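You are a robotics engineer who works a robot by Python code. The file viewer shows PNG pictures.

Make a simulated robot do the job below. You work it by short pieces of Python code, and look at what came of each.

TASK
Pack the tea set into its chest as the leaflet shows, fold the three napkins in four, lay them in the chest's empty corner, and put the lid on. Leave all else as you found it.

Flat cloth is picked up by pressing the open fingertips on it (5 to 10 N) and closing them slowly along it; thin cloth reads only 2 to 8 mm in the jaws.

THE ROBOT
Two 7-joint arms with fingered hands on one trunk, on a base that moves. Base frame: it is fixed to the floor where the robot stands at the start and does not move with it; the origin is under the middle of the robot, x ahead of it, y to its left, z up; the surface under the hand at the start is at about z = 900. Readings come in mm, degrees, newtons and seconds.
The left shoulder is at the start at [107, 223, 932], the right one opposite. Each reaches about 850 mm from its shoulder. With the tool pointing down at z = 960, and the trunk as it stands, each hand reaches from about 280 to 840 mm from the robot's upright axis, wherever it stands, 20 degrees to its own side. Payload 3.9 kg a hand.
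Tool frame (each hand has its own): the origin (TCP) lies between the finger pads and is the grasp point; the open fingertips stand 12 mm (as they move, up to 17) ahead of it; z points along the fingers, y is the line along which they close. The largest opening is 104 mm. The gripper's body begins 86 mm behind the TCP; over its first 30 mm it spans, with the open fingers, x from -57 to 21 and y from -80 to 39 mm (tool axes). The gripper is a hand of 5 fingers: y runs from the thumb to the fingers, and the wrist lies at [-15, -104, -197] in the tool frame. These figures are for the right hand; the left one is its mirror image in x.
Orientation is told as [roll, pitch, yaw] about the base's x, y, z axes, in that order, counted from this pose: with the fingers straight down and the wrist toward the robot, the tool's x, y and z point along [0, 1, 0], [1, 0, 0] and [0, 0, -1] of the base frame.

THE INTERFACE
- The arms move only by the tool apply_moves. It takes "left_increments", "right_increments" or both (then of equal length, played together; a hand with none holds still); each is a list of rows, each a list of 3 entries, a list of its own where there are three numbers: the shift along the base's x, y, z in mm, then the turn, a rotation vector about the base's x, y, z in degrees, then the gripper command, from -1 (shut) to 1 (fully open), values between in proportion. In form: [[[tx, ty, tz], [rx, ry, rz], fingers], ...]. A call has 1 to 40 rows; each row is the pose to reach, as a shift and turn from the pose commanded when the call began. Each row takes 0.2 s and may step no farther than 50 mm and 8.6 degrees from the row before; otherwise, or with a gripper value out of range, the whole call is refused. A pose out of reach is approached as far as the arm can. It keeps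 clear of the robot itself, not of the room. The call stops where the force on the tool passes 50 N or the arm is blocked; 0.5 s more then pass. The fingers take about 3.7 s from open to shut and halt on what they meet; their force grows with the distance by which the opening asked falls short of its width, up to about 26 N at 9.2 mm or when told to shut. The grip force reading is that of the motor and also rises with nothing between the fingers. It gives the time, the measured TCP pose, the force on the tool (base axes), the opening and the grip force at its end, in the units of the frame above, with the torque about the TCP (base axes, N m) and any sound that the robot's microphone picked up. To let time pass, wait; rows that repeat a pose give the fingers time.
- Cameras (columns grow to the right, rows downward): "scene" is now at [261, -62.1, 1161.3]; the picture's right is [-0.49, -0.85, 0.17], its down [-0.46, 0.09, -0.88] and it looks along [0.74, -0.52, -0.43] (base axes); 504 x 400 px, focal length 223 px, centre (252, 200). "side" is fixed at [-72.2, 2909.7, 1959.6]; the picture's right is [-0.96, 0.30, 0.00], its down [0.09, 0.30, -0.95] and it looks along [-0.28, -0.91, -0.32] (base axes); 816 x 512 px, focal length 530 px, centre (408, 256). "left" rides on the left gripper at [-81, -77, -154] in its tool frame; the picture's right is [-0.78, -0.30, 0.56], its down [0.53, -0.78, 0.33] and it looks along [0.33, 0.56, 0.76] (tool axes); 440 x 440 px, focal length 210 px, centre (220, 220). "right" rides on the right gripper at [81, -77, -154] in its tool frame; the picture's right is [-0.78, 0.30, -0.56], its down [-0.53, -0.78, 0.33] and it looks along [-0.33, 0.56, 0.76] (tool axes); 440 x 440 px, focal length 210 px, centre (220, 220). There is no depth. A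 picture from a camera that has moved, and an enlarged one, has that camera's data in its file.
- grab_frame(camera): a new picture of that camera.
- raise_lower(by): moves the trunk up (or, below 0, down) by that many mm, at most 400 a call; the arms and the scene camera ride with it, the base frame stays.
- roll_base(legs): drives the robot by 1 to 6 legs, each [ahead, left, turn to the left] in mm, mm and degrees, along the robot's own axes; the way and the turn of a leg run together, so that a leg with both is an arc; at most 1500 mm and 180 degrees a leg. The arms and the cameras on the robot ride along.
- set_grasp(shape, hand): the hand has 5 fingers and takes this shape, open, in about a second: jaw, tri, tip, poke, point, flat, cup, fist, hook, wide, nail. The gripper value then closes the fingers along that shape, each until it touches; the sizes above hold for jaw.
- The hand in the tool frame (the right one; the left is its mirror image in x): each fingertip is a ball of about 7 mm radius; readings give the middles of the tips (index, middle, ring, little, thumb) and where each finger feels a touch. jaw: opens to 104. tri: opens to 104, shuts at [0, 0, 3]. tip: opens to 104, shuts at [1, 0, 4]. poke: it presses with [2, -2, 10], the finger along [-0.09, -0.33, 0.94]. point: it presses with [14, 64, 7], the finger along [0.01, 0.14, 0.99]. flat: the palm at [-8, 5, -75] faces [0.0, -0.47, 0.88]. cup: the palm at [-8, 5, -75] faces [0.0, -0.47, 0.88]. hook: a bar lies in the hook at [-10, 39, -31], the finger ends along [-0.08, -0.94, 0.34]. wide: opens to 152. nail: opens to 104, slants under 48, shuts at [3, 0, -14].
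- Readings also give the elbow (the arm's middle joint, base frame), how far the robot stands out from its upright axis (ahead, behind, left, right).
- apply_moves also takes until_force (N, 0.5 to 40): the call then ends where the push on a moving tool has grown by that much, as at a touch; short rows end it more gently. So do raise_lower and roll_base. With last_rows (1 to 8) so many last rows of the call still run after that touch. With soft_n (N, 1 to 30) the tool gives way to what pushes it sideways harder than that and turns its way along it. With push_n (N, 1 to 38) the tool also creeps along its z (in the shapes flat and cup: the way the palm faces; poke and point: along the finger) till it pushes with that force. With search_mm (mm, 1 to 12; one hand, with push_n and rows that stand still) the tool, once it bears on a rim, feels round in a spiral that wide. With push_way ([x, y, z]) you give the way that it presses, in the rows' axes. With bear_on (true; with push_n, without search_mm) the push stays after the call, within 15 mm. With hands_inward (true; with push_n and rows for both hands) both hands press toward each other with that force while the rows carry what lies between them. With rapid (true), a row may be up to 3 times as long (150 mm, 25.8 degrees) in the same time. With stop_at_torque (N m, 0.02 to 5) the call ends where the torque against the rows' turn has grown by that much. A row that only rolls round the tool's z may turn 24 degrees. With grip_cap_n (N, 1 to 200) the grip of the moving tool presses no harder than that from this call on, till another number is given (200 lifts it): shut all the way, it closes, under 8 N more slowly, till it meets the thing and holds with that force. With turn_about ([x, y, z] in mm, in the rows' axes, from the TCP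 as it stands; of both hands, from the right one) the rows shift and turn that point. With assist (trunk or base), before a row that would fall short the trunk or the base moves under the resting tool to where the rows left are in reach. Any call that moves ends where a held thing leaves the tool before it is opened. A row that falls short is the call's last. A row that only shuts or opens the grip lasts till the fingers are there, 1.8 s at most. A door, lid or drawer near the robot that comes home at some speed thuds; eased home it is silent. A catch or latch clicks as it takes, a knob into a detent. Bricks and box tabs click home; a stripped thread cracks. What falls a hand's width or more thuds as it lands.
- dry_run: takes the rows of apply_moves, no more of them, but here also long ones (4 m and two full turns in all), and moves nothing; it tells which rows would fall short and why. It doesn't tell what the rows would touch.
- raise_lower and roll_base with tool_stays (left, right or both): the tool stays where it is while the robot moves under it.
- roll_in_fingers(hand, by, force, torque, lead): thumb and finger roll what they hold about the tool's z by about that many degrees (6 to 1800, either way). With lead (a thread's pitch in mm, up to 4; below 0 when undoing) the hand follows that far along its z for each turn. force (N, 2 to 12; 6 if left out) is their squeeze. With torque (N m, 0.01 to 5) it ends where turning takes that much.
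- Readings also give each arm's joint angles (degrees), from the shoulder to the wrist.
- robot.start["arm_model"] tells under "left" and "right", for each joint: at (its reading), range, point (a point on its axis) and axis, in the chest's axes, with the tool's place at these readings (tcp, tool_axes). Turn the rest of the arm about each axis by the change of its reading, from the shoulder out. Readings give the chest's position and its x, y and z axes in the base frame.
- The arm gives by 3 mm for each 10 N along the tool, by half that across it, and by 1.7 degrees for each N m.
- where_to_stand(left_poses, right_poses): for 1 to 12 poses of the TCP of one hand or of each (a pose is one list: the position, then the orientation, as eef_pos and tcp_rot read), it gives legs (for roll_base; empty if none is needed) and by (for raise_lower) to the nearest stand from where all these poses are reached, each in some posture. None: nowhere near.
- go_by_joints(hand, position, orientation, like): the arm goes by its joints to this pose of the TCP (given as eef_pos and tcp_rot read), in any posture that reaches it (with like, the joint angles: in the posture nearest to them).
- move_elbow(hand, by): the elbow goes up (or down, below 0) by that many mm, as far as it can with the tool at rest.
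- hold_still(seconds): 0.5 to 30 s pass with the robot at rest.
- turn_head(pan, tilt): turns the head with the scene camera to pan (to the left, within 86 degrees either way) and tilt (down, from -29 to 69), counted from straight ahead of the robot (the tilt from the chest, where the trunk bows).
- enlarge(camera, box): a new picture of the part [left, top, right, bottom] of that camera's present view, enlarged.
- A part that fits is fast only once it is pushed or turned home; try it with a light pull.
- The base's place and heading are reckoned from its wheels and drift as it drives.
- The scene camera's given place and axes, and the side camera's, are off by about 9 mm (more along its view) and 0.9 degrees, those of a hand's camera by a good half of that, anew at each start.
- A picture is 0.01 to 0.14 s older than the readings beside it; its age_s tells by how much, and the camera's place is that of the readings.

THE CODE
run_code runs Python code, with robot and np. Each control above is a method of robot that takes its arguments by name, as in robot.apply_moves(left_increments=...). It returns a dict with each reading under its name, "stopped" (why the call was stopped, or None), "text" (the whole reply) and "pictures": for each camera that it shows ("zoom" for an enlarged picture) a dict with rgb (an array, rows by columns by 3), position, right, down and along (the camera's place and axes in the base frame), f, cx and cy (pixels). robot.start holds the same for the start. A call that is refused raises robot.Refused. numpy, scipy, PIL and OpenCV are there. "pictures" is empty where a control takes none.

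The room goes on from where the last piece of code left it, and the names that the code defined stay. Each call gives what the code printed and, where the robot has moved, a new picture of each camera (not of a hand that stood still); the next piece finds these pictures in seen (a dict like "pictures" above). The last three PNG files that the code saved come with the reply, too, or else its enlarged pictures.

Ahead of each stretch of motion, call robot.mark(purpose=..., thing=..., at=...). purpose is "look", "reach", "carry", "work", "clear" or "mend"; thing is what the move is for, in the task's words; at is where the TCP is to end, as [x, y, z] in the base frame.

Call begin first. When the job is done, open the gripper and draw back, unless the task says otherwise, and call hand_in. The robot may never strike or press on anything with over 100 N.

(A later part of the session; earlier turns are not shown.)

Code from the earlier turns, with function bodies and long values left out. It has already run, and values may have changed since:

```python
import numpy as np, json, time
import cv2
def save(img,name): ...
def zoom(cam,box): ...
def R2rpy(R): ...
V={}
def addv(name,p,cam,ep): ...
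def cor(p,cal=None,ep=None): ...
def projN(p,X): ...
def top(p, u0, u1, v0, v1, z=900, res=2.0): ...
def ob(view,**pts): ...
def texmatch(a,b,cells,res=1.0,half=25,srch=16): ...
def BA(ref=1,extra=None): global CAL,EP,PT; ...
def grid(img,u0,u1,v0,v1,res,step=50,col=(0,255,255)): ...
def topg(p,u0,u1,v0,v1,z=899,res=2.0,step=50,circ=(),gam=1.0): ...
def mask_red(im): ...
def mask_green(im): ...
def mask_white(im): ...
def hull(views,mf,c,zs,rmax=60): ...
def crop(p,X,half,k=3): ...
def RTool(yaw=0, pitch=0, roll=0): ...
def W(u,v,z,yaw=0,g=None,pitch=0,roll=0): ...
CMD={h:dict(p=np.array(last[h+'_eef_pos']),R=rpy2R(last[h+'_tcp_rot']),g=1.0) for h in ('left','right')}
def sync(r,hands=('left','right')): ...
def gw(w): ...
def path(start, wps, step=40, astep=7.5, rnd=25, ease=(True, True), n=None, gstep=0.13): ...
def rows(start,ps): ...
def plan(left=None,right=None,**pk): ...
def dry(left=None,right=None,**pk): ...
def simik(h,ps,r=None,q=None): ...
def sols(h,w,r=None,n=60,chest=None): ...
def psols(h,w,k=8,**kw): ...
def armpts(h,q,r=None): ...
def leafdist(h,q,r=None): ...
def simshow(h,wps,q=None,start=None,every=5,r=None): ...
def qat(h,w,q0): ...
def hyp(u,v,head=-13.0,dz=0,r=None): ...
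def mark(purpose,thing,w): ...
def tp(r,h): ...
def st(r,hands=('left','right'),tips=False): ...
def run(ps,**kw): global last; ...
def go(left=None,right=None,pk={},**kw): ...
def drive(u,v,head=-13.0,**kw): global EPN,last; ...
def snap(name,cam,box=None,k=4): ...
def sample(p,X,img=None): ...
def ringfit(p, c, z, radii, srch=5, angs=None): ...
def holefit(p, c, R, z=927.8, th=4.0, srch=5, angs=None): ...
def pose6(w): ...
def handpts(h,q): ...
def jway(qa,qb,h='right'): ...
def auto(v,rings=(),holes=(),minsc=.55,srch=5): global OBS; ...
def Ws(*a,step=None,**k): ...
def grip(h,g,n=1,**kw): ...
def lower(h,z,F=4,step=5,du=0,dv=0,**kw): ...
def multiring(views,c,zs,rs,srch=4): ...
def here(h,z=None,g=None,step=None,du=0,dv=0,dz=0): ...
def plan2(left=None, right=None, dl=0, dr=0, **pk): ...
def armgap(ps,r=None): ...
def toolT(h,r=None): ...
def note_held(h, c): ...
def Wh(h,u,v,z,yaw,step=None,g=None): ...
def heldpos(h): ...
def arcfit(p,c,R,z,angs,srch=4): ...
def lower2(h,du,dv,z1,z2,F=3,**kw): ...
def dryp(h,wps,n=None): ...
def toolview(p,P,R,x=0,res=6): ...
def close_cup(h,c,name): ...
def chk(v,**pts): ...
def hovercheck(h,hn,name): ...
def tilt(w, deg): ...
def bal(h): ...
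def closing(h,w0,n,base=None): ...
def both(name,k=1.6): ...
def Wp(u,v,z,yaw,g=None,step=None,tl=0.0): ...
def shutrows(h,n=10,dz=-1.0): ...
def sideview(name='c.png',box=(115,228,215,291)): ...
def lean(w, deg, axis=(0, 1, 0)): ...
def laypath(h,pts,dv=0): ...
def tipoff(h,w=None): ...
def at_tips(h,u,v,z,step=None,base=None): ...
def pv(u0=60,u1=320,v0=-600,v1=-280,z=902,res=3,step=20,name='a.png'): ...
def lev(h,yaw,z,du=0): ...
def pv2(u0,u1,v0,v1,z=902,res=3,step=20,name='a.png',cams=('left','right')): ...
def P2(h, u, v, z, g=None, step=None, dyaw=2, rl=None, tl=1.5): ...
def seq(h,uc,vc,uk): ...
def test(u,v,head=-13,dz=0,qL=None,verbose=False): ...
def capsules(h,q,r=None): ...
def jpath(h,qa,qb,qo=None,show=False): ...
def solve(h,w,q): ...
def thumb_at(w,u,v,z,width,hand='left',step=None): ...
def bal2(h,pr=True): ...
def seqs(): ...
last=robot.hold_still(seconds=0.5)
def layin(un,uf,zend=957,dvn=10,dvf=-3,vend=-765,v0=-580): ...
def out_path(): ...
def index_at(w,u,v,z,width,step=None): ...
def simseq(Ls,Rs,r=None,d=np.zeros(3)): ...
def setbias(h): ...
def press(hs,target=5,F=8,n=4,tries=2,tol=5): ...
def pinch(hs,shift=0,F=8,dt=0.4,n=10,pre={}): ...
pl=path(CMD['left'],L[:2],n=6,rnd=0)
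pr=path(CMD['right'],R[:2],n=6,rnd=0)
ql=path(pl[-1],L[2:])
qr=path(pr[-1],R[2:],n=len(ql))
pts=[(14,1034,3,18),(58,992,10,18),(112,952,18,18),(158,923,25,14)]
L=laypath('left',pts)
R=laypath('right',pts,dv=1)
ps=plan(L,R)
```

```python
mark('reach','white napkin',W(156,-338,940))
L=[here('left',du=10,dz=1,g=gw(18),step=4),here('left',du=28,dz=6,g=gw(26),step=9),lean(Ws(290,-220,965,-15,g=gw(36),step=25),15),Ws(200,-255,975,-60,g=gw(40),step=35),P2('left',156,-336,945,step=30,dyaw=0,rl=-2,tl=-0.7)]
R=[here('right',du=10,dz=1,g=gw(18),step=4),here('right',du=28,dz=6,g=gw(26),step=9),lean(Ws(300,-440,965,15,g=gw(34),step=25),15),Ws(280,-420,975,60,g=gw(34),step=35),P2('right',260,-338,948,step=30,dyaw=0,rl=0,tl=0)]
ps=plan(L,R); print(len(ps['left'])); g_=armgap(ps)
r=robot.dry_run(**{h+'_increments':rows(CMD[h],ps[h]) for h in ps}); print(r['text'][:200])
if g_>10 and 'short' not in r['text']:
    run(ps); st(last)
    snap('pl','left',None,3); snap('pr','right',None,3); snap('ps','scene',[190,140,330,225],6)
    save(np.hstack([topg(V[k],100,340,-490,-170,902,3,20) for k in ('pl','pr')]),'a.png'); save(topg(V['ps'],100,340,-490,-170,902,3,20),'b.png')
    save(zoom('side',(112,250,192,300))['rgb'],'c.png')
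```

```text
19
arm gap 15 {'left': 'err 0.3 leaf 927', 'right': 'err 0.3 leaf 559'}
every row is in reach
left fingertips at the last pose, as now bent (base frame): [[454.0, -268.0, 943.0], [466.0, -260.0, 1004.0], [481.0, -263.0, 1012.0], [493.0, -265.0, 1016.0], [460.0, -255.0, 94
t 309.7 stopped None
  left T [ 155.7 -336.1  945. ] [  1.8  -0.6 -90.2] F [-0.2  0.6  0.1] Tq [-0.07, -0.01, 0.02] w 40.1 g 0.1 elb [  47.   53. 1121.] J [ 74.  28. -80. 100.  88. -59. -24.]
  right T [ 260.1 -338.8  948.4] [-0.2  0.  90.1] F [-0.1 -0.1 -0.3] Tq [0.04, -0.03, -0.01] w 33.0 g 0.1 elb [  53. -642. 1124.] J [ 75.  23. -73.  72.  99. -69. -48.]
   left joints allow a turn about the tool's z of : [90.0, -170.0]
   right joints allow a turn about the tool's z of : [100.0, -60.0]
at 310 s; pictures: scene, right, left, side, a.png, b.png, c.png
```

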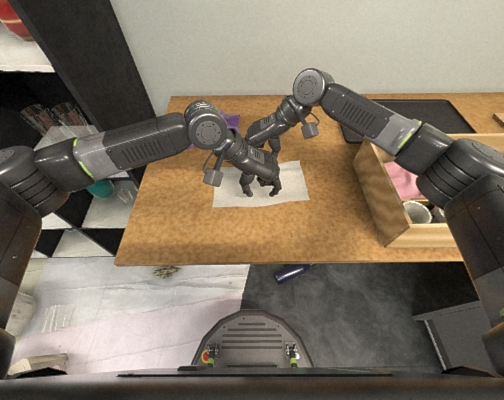

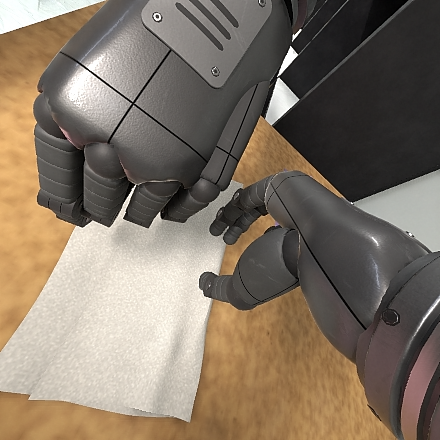

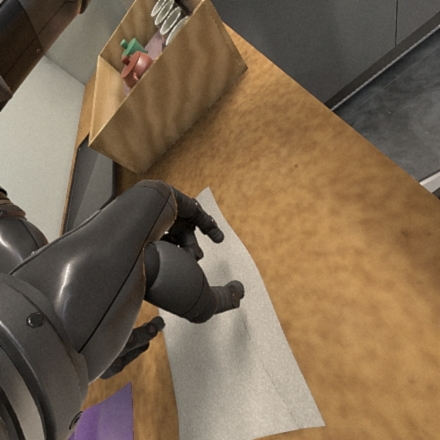

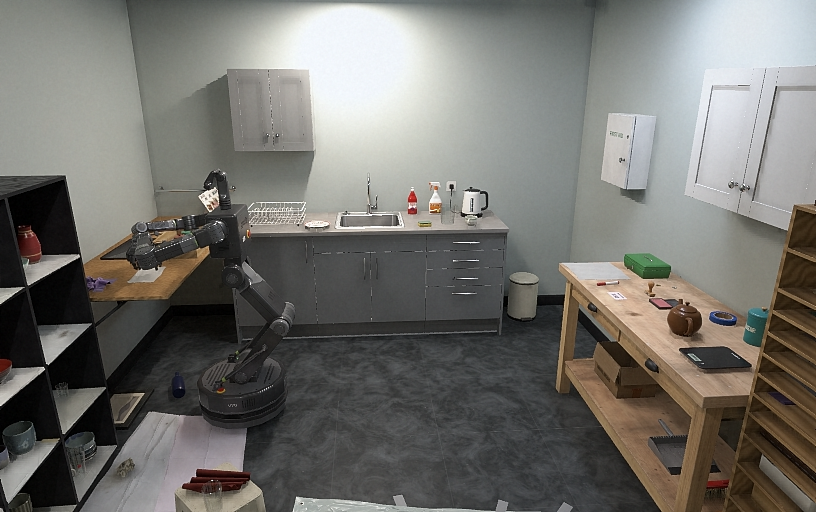

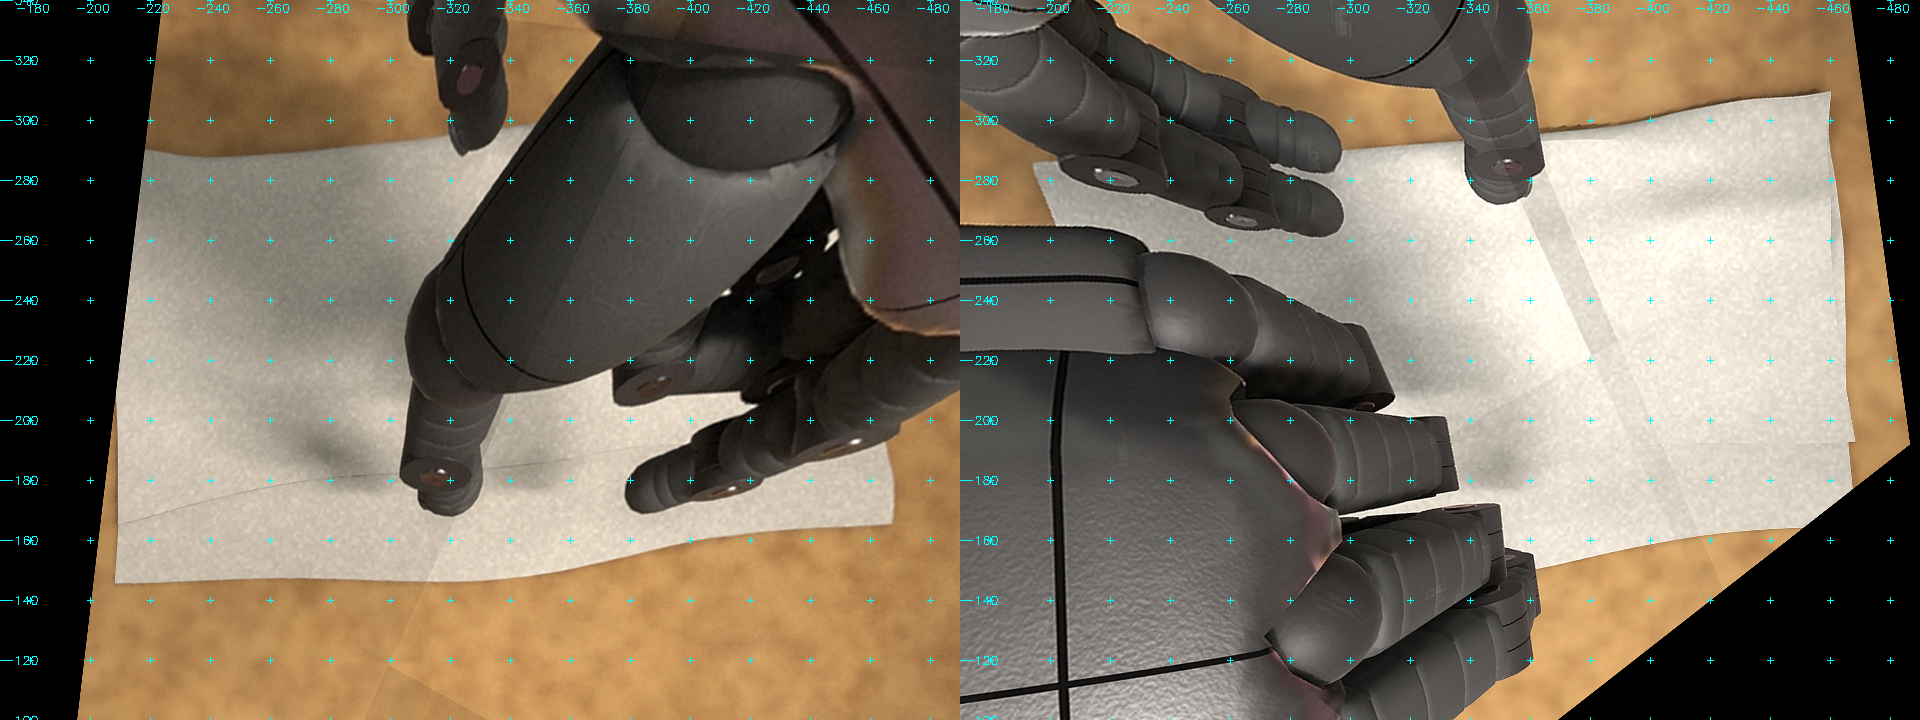

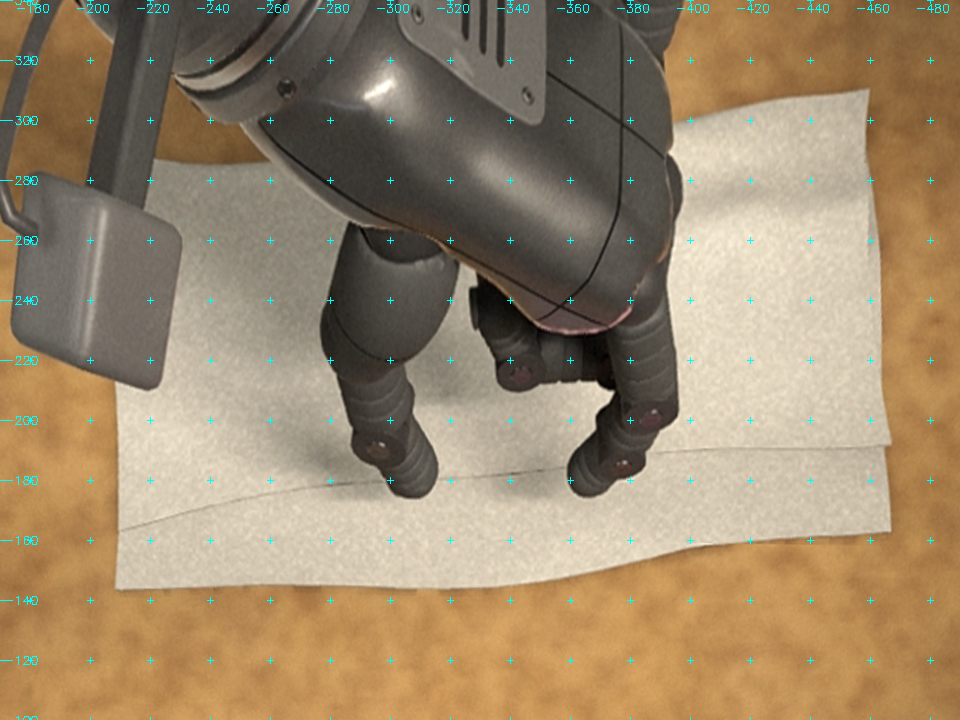

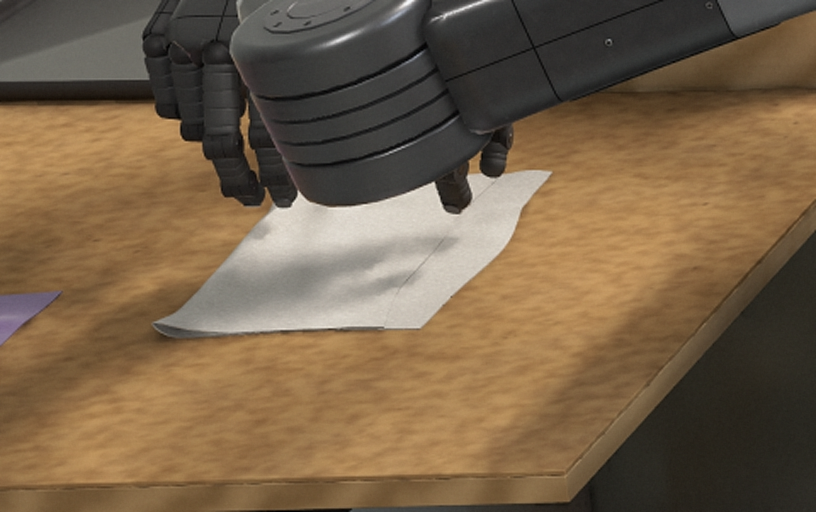

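```python
mark('work','white napkin',W(158,-338,912))
L=[P2('left',158,-338,914,step=10,dyaw=3,rl=-4,tl=-0.7)]; R=[P2('right',263,-337,915.5,step=10,dyaw=3,rl=1,tl=0)]
ps=plan(L,R); armgap(ps); run(ps); st(last)
for h in CMD: setbias(h)
run({'left':[dict(CMD['left'])]*4},push_n=8); bal2('left')
s=path(CMD['right'],[here('right',du=-17,dv=-1,step=5)])
run({'right':[dict(CMD['right'])]*4+s},push_n=2); st(last); bal2('left')
snap('pl','left',None,3); snap('pr','right',None,3); snap('ps','scene',[190,140,330,225],6)
save(np.hstack([topg(V[k],100,340,-490,-170,902,3,20) for k in ('pl','pr')]),'a.png'); save(topg(V['ps'],100,340,-490,-170,902,3,20),'b.png')
save(zoom('side',(112,250,192,300))['rgb'],'c.png')
```

```text
arm gap 51 {'left': 'err 0.2 leaf 927', 'right': 'err 0.2 leaf 623'}
t 311.1 stopped None
  left T [ 158.3 -337.3  913.9] [  3.8  -0.8 -87.2] F [-0.2  0.5  0. ] Tq [-0.06, -0.01, 0.02] w 40.1 g 0.0 elb [  42.   55. 1106.] J [ 71.  29. -82. 101.  81. -54. -20.]
  right T [ 263.5 -337.5  915.2] [ 0.6  0.2 92.9] F [ 0.   0.  -0.1] Tq [0.01, -0.01, 0.0] w 33.0 g 0.1 elb [  53. -627. 1109.] J [ 72.  20. -73.  66.  99. -70. -55.]
   left joints allow a turn about the tool's z of : [90.0, -170.0]
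   right joints allow a turn about the tool's z of : [100.0, -50.0]
left push 9.9 cop y -32 x -1 Fy -0.9
t 314.8 stopped None
  left T [ 158.3 -338.1  912.3] [  3.9  -0.4 -87.2] F [-1.6  2.5  9.2] Tq [0.24, -0.03, 0.05] w 40.4 g 0.1 elb [  43.   52. 1105.] J [ 71.  28. -82. 100.  81. -55. -20.]
  right T [ 246.2 -338.4  912.8] [ 0.5  0.1 92.9] F [0.9 0.3 2.3] Tq [0.04, -0.04, -0.01] w 32.8 g 0.1 elb [  47. -641. 1104.] J [ 71.  23. -73.  72.  98. -68. -52.]
   left_touch : [None, None, None, None, [-4.8, -31.7, 12.7]]
   right joints allow a turn about the tool's z of : [100.0, -70.0]
left push 9.3 cop y -30 x -3 Fy -2.0
at 315 s; pictures: scene, right, left, side, a.png, b.png, c.png
```

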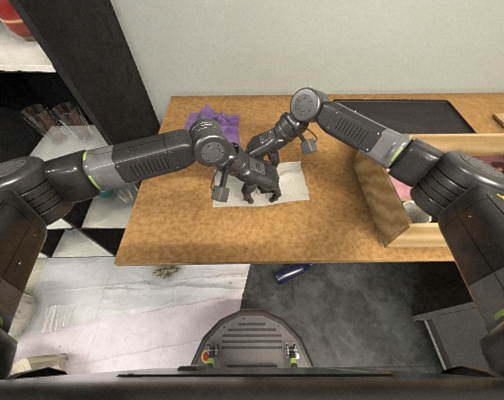

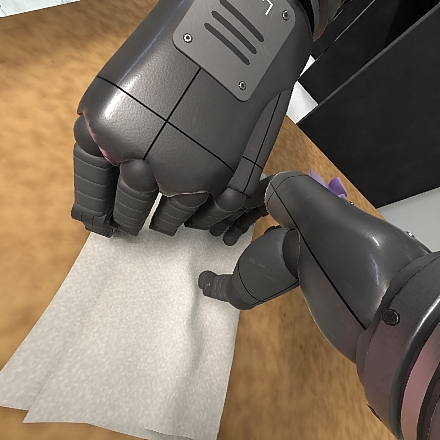

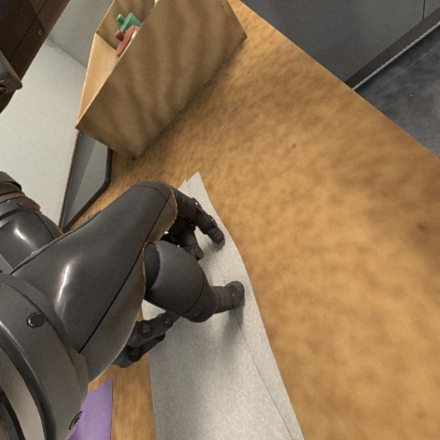

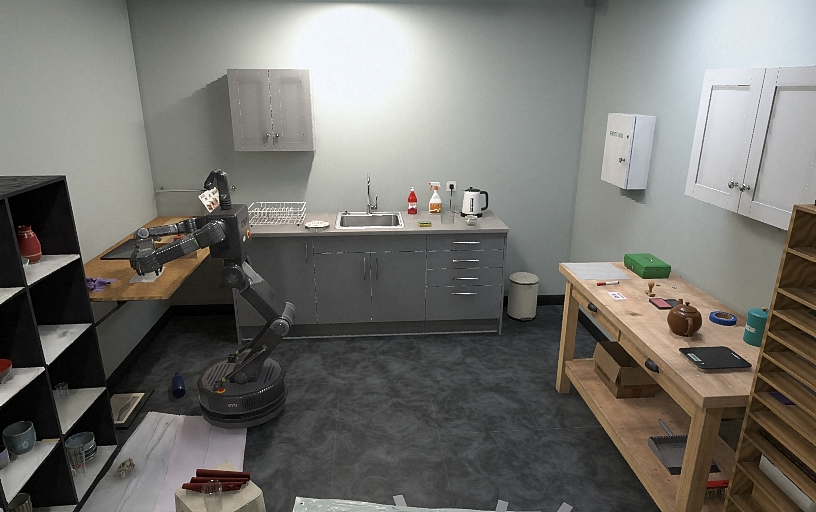

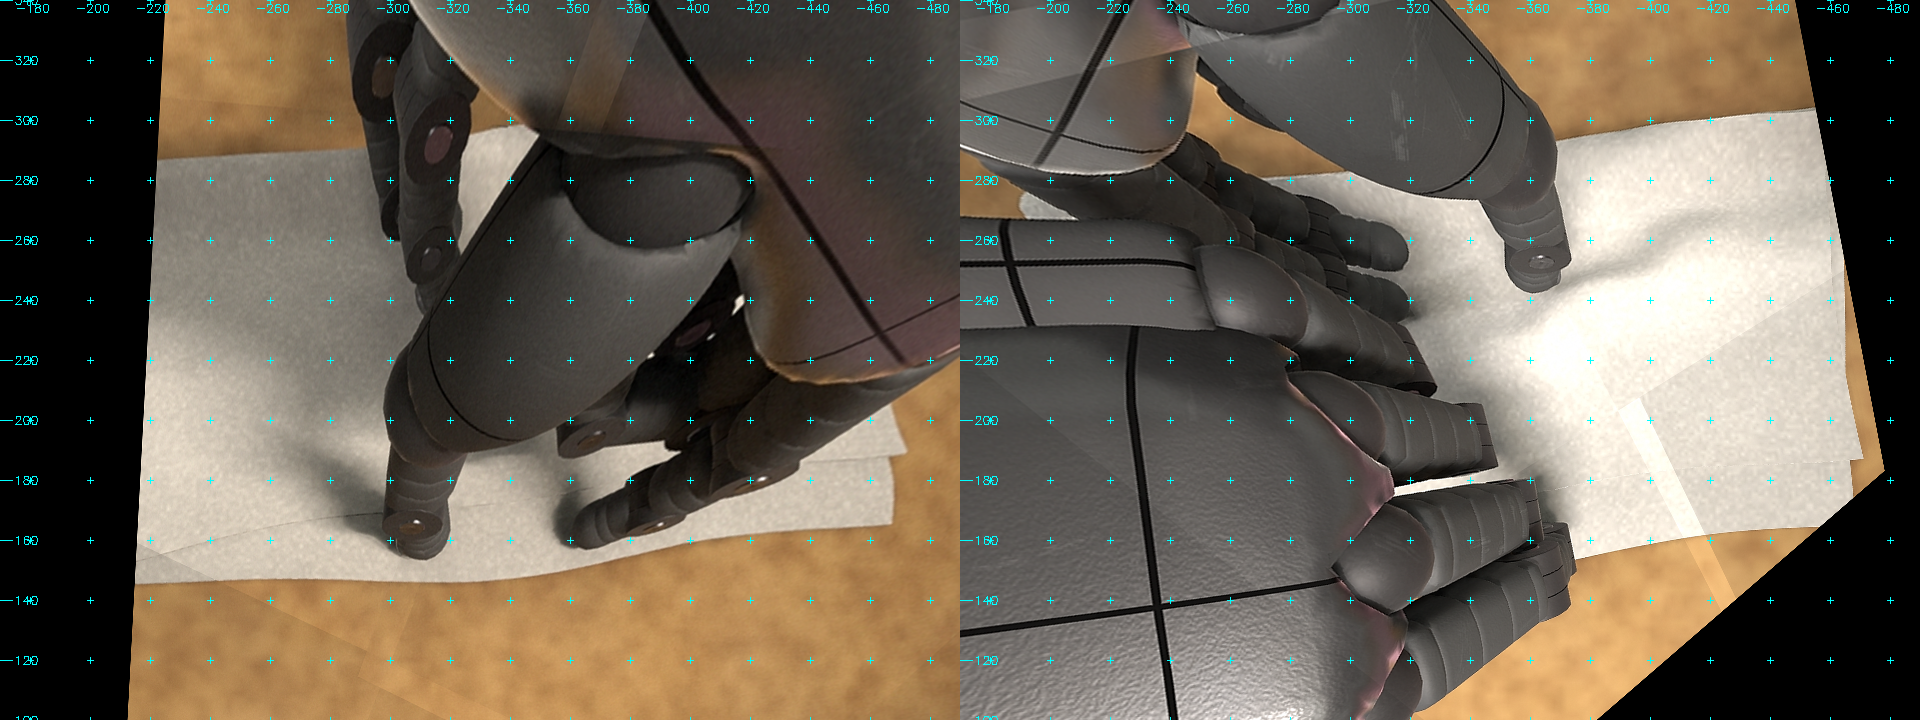

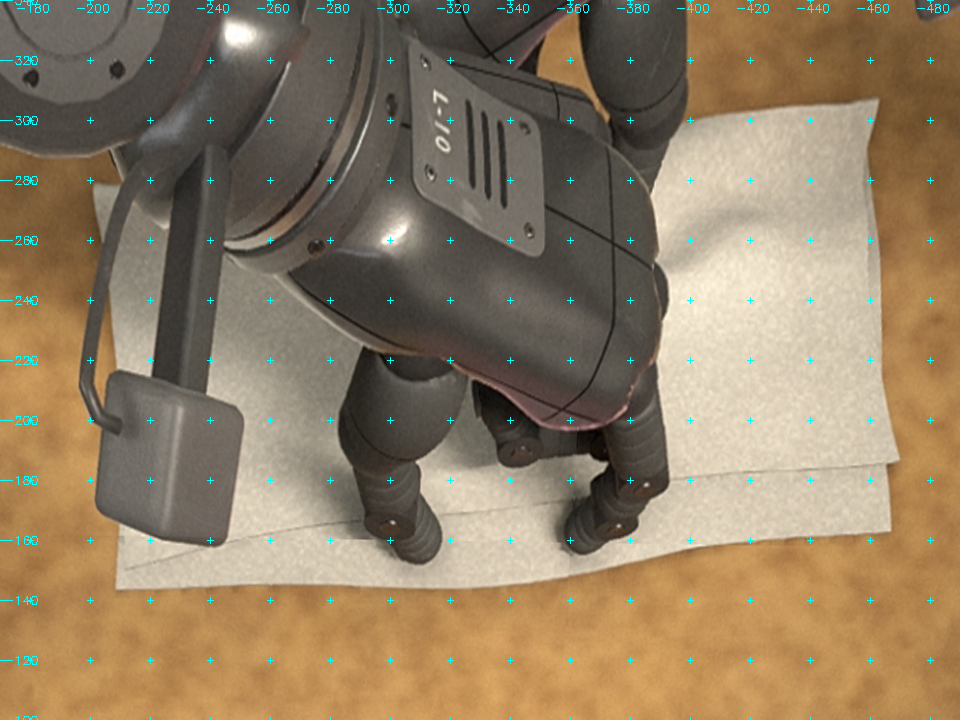

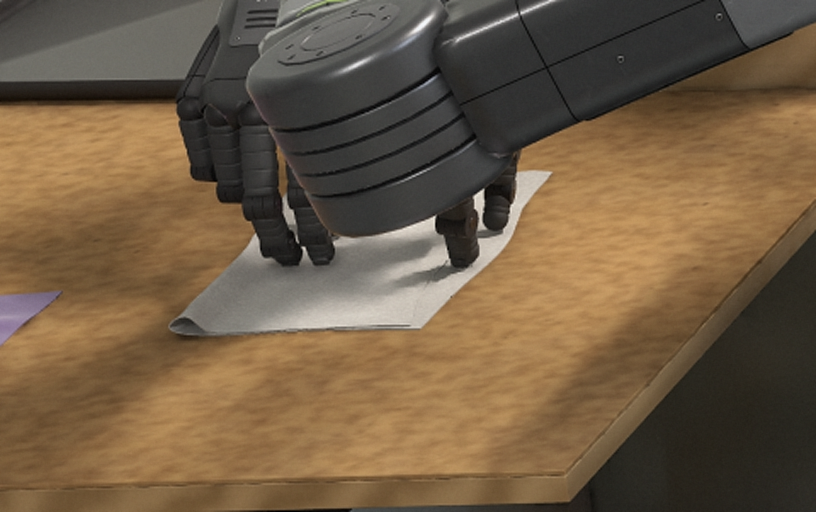

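```python
R=[here('right',dz=7,step=5),P2('right',271,-332,921,step=12,dyaw=5,rl=1,tl=0.2),P2('right',271,-332,915,step=5,dyaw=5,rl=1,tl=0.2)]
L=[tilt(here('left',step=5),1.7)]
ps=plan(L,R); armgap(ps); run(ps); st(last); setbias('right')
def balance(hs,target=12,F=8,n=4,tries=2,lo=5,hi=21):
    run({h:[dict(CMD[h])]*n for h in hs},push_n=F)
    for k in range(tries+1):
        c={h:bal2(h) for h in hs}
        bad=[h for h in hs if not lo<=c[h]<=hi]
        if not bad or k==tries: break
        run({h:[tilt(dict(CMD[h]),float(np.clip((target-c[h])/30,-0.9,0.9)) if h in bad else 0)]*3 for h in hs},push_n=F)
    st(last,hs,tips=True); return c
c=balance(['left','right'])
snap('pl','left',None,3); snap('pr','right',None,3)
save(np.hstack([topg(V[k],100,340,-490,-170,902,3,20) for k in ('pl','pr')]),'a.png')
```

```text
arm gap 37 {'left': 'err 0.1 leaf 926', 'right': 'err 0.4 leaf 621'}
t 316.5 stopped None
  left T [ 159.1 -339.3  912.2] [  3.8  -0.2 -87.1] F [-0.4  0.8  7.2] Tq [-0.26, 0.02, 0.02] w 39.3 g 0.1 elb [  44.   50. 1106.] J [ 71.  28. -82. 100.  80. -55. -20.]
  right T [ 271.1 -332.1  914.1] [ 1.1  0.  95. ] F [-0.2 -0.1 -0.2] Tq [0.04, -0.03, -0.02] w 33.2 g 0.0 elb [  59. -610. 1109.] J [ 72.  17. -72.  61. 100. -72. -59.]
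   left_touch : [[-2.6, 28.4, 11.7], None, None, None, None]
   left joints allow a turn about the tool's z of : [90.0, -170.0]
   right joints allow a turn about the tool's z of : [100.0, -40.0]
left push 9.0 cop y 26 x -1 Fy -1.5
right push 9.1 cop y -13 x -1 Fy -0.7
left push 7.1 cop y 28 x -1 Fy -2.4
right push 9.1 cop y 21 x 3 Fy -0.5
left push 6.4 cop y -19 x 0 Fy -2.1
right push 8.9 cop y 18 x -6 Fy -1.0
t 320.2 stopped None
  left T [ 158.2 -338.   911.9] [  4.    0.  -87.2] F [-0.6  2.5  6.4] Tq [0.08, -0.04, 0.02] w 35.3 g 2.2 elb [  44.   51. 1106.] J [ 71.  28. -82. 100.  80. -55. -20.]
    tips [[-1.4, 22.1, 2.9], [9.1, -4.3, -51.0], [25.0, -7.0, -57.4], [35.9, -8.2, -65.1], [0.6, -23.2, 2.9]]
  right T [ 270.9 -331.1  912.5] [ 1.2  0.4 95. ] F [-0.8 -1.1  8.7] Tq [0.18, -0.09, 0.0] w 34.2 g 0.1 elb [  59. -608. 1109.] J [ 72.  17. -72.  60. 100. -72. -59.]
    tips [[8.7, 24.7, 4.1], [-8.5, 22.6, 4.7], [-24.4, -6.8, -55.8], [-36.4, -7.7, -62.3], [0.1, -24.6, 3.1]]
   left_mean force : [-0.39, 2.37, 7.47]
   left_touch : [None, None, None, None, [-3.1, -26.7, 11.7]]
   right_mean force : [-0.31, -0.94, 8.31]
   left joints allow a turn about the tool's z of : [90.0, -170.0]
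   right joints allow a turn about the tool's z of : [100.0, -40.0]
at 320 s; pictures: scene, right, left, side, a.png
```

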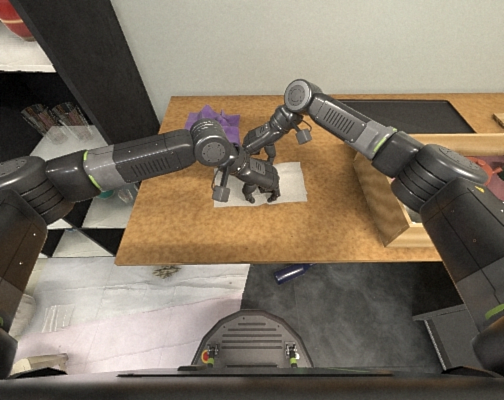

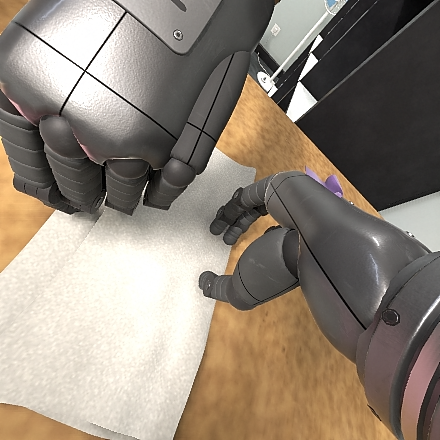

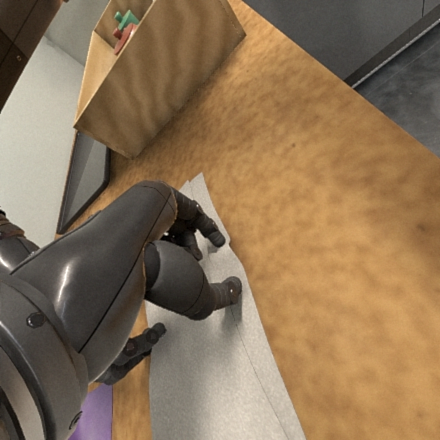

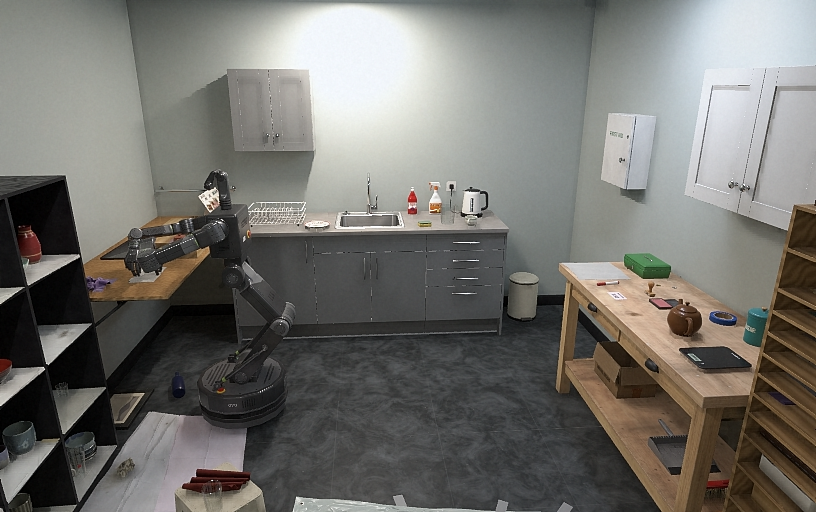

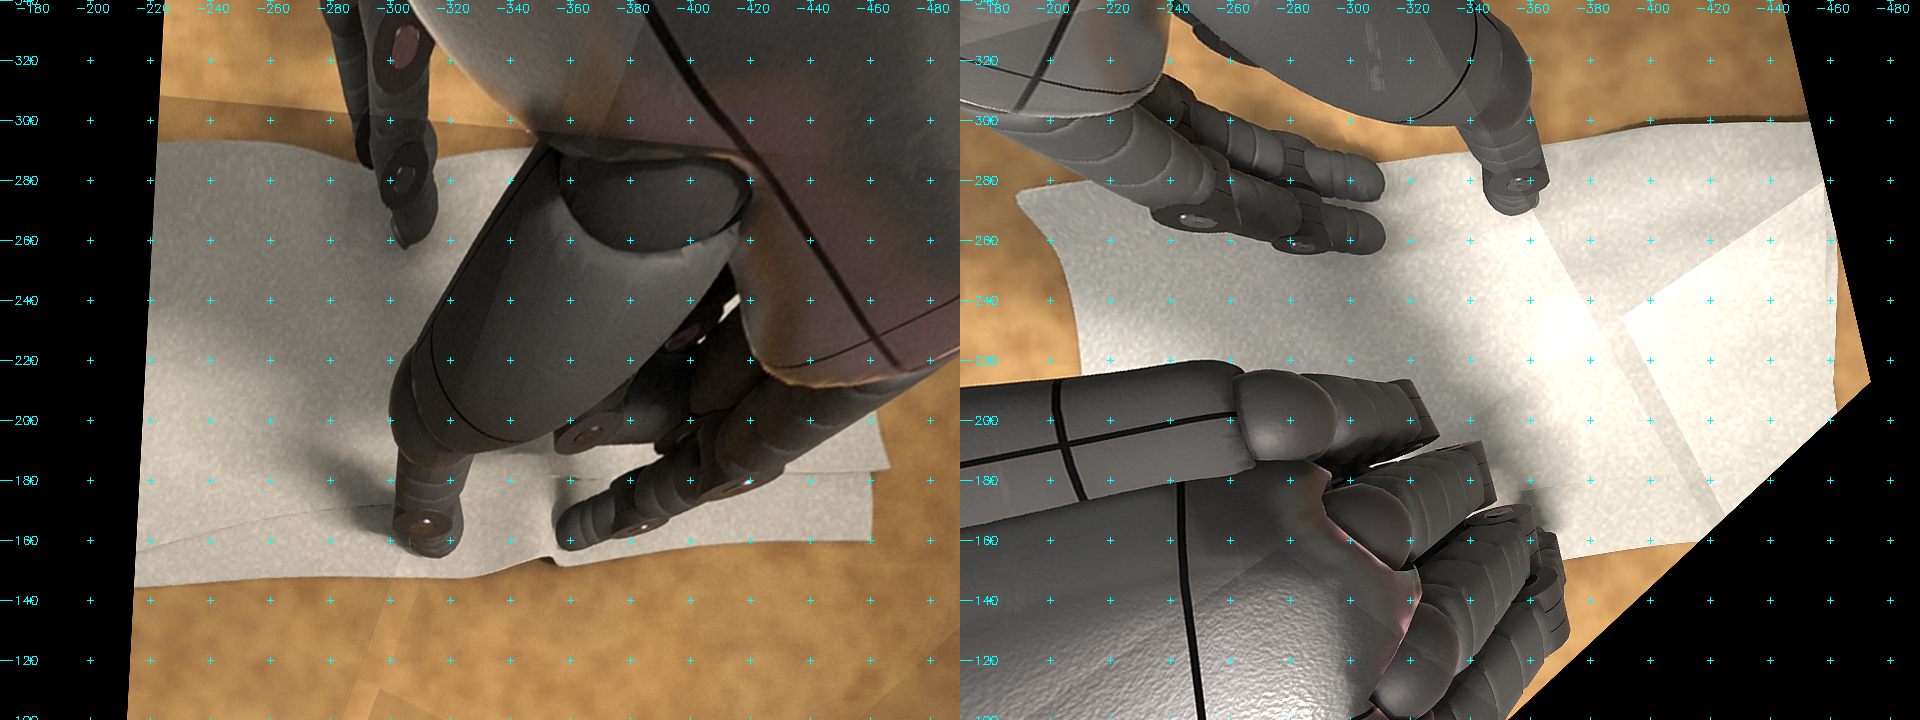

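```python
def pinch(hs,shift={},F=8,dt={},n=12,pre={}):
    ps={}
    for h in hs:
        b=tilt(dict(CMD[h]),pre.get(h,0)); y=b['R'][:,1].copy(); y[2]=0; y/=np.linalg.norm(y); s=shift.get(h,0)
        ps[h]=([b]*2 if pre else [])+[dict(tilt(b,dt.get(h,0.4)*(i+1)/n),p=b['p']-y*s*(i+1)/n+[0,0,-1.2*(i+1)/n],g=-1.0) for i in range(n)]
    run(ps,push_n=F,grip_cap_n=7); st(last,hs,tips=True)
pinch(['left','right'],shift={'left':8,'right':7},dt={'left':1.0,'right':0.2},pre={'left':0.55})
snap('pl','left',None,3); snap('pr','right',None,3); snap('ps','scene',[190,140,330,225],6)
save(np.hstack([topg(V[k],100,340,-490,-170,902,3,20) for k in ('pl','pr')]),'a.png'); save(topg(V['ps'],100,340,-490,-170,902,3,20),'b.png')
save(zoom('side',(112,250,192,300))['rgb'],'c.png')
```

```text
t 323.6 stopped None
  left T [ 158.  -332.2  911.6] [  3.8   0.6 -86.8] F [ 0.8 -2.6  7.3] Tq [-0.18, 0.01, 0.03] w 13.8 g 7.2 elb [  42.   55. 1107.] J [ 71.  29. -82. 101.  80. -56. -19.]
    tips [[-0.6, 12.1, 3.3], [9.1, -2.6, -59.6], [25.9, -3.5, -64.4], [36.6, -6.0, -70.7], [-1.0, -6.5, 0.6]]
  right T [ 271.  -336.5  911.9] [ 1.1  0.  95.1] F [-1.   2.7  9.1] Tq [0.15, 0.04, -0.01] w 7.4 g 6.8 elb [  57. -612. 1107.] J [ 72.  17. -72.  61. 100. -72. -60.]
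    tips [[8.1, 14.1, 4.2], [-8.9, 15.3, 1.6], [-24.9, -5.7, -64.9], [-37.0, -5.7, -70.1], [1.0, 0.3, 1.3]]
   left_touch : [[-4.1, 12.2, 10.6], None, None, None, None]
   left joints allow a turn about the tool's z of : [100.0, -170.0]
   right joints allow a turn about the tool's z of : [100.0, -40.0]
at 324 s; pictures: scene, right, left, side, a.png, b.png, c.png
```

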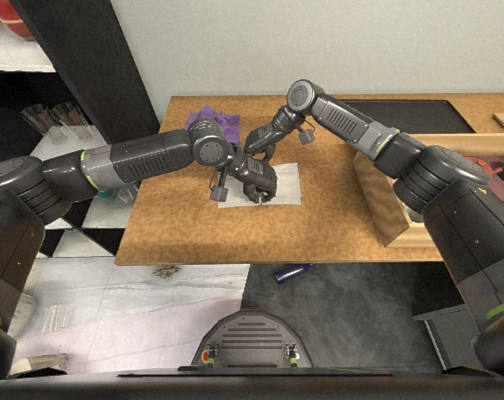

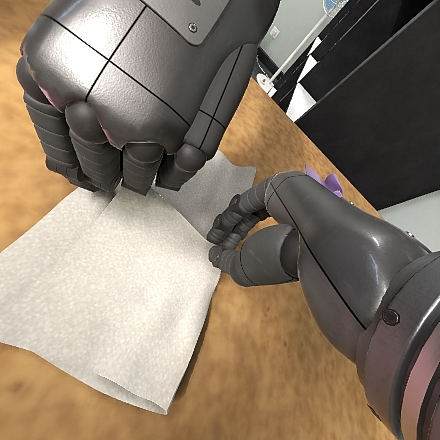

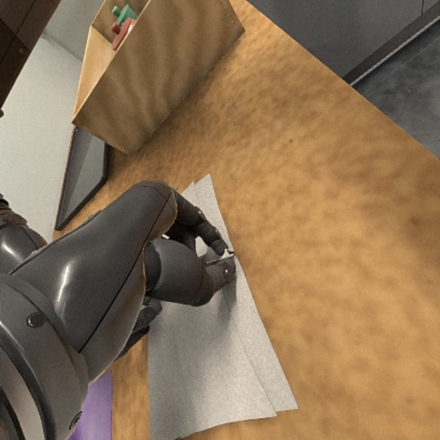

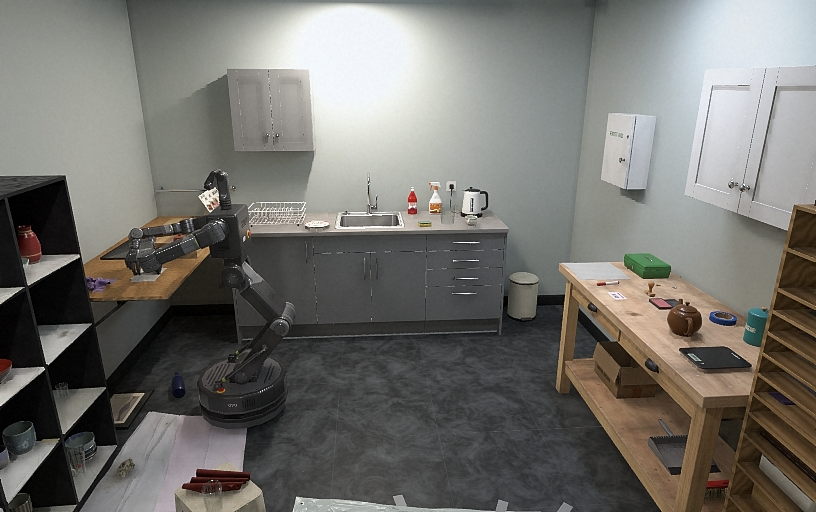

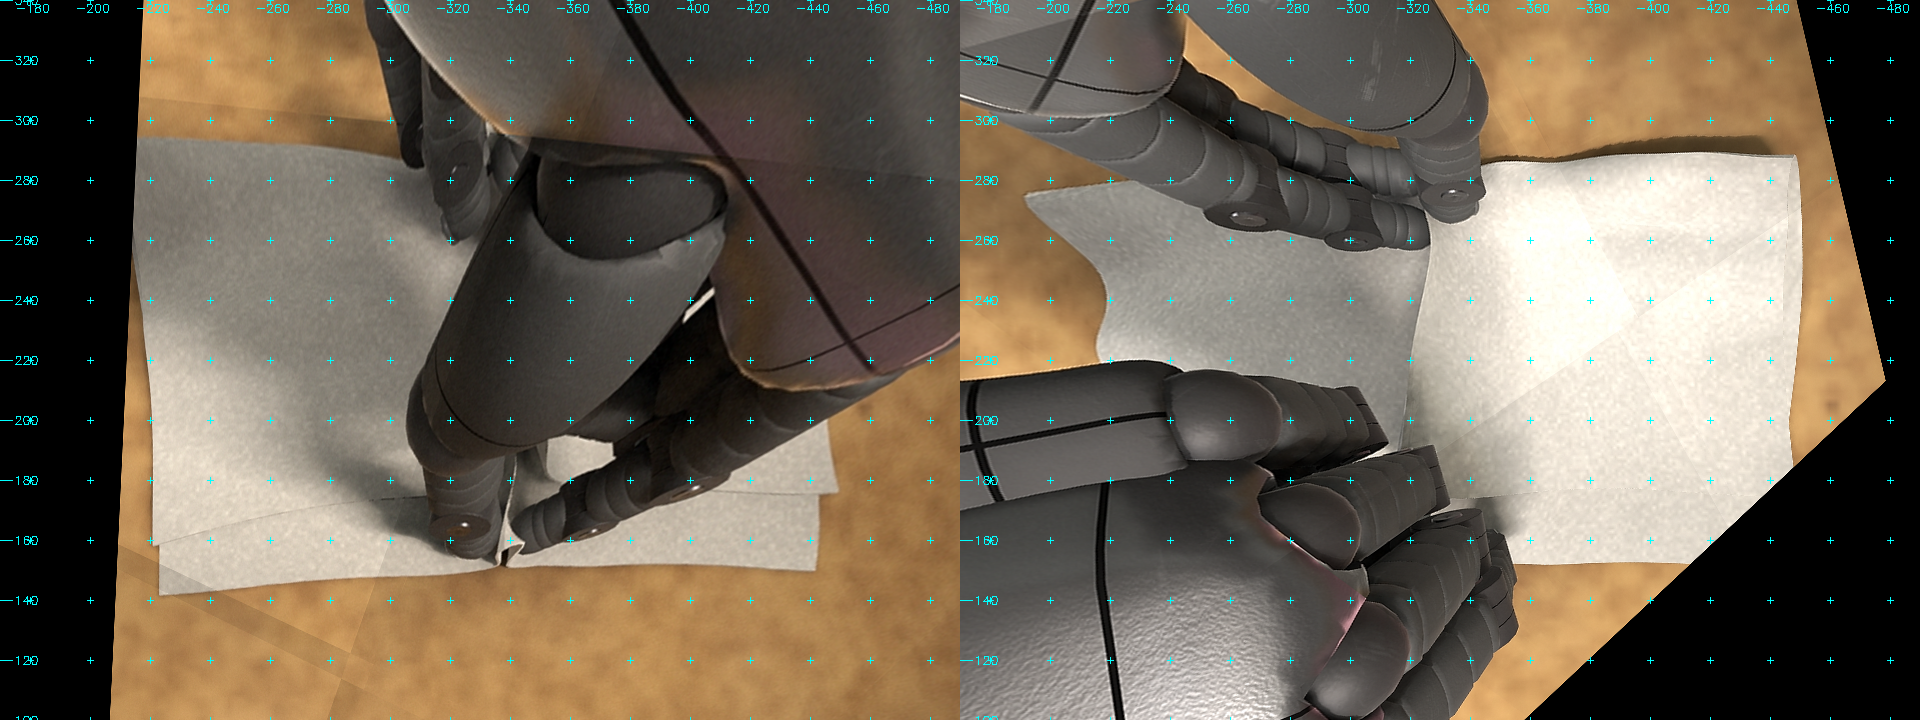

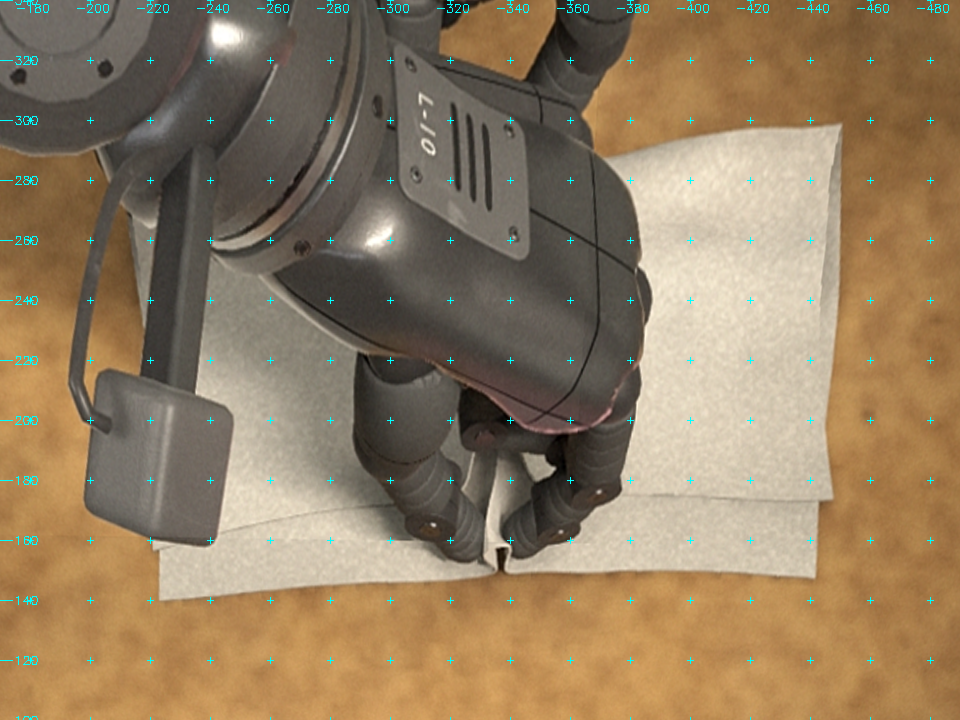

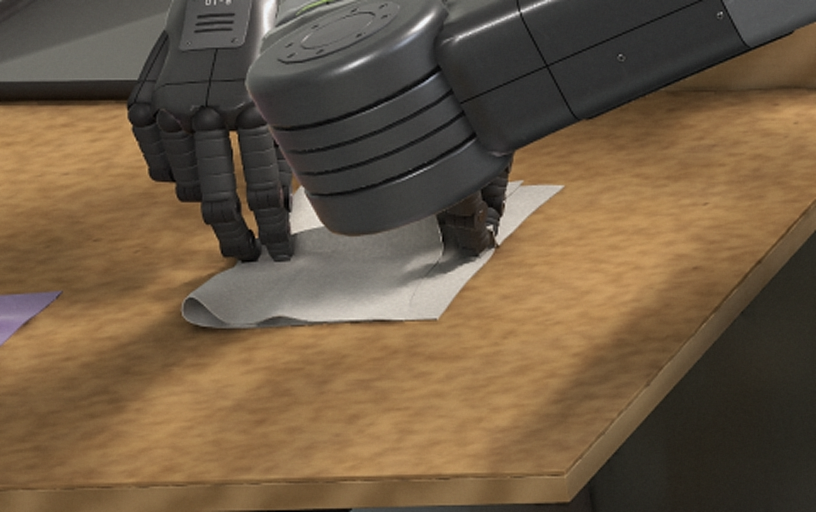

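```python
save(cv2.resize(zoom('right',[170,205,260,295])['rgb'],None,fx=2,fy=2),'a.png'); save(cv2.resize(zoom('left',[110,230,250,370])['rgb'],None,fx=2,fy=2),'b.png')
save(zoom('side',(125,262,160,284))['rgb'],'c.png')
```

```text
at 324 s; pictures: a.png, b.png, c.png
```

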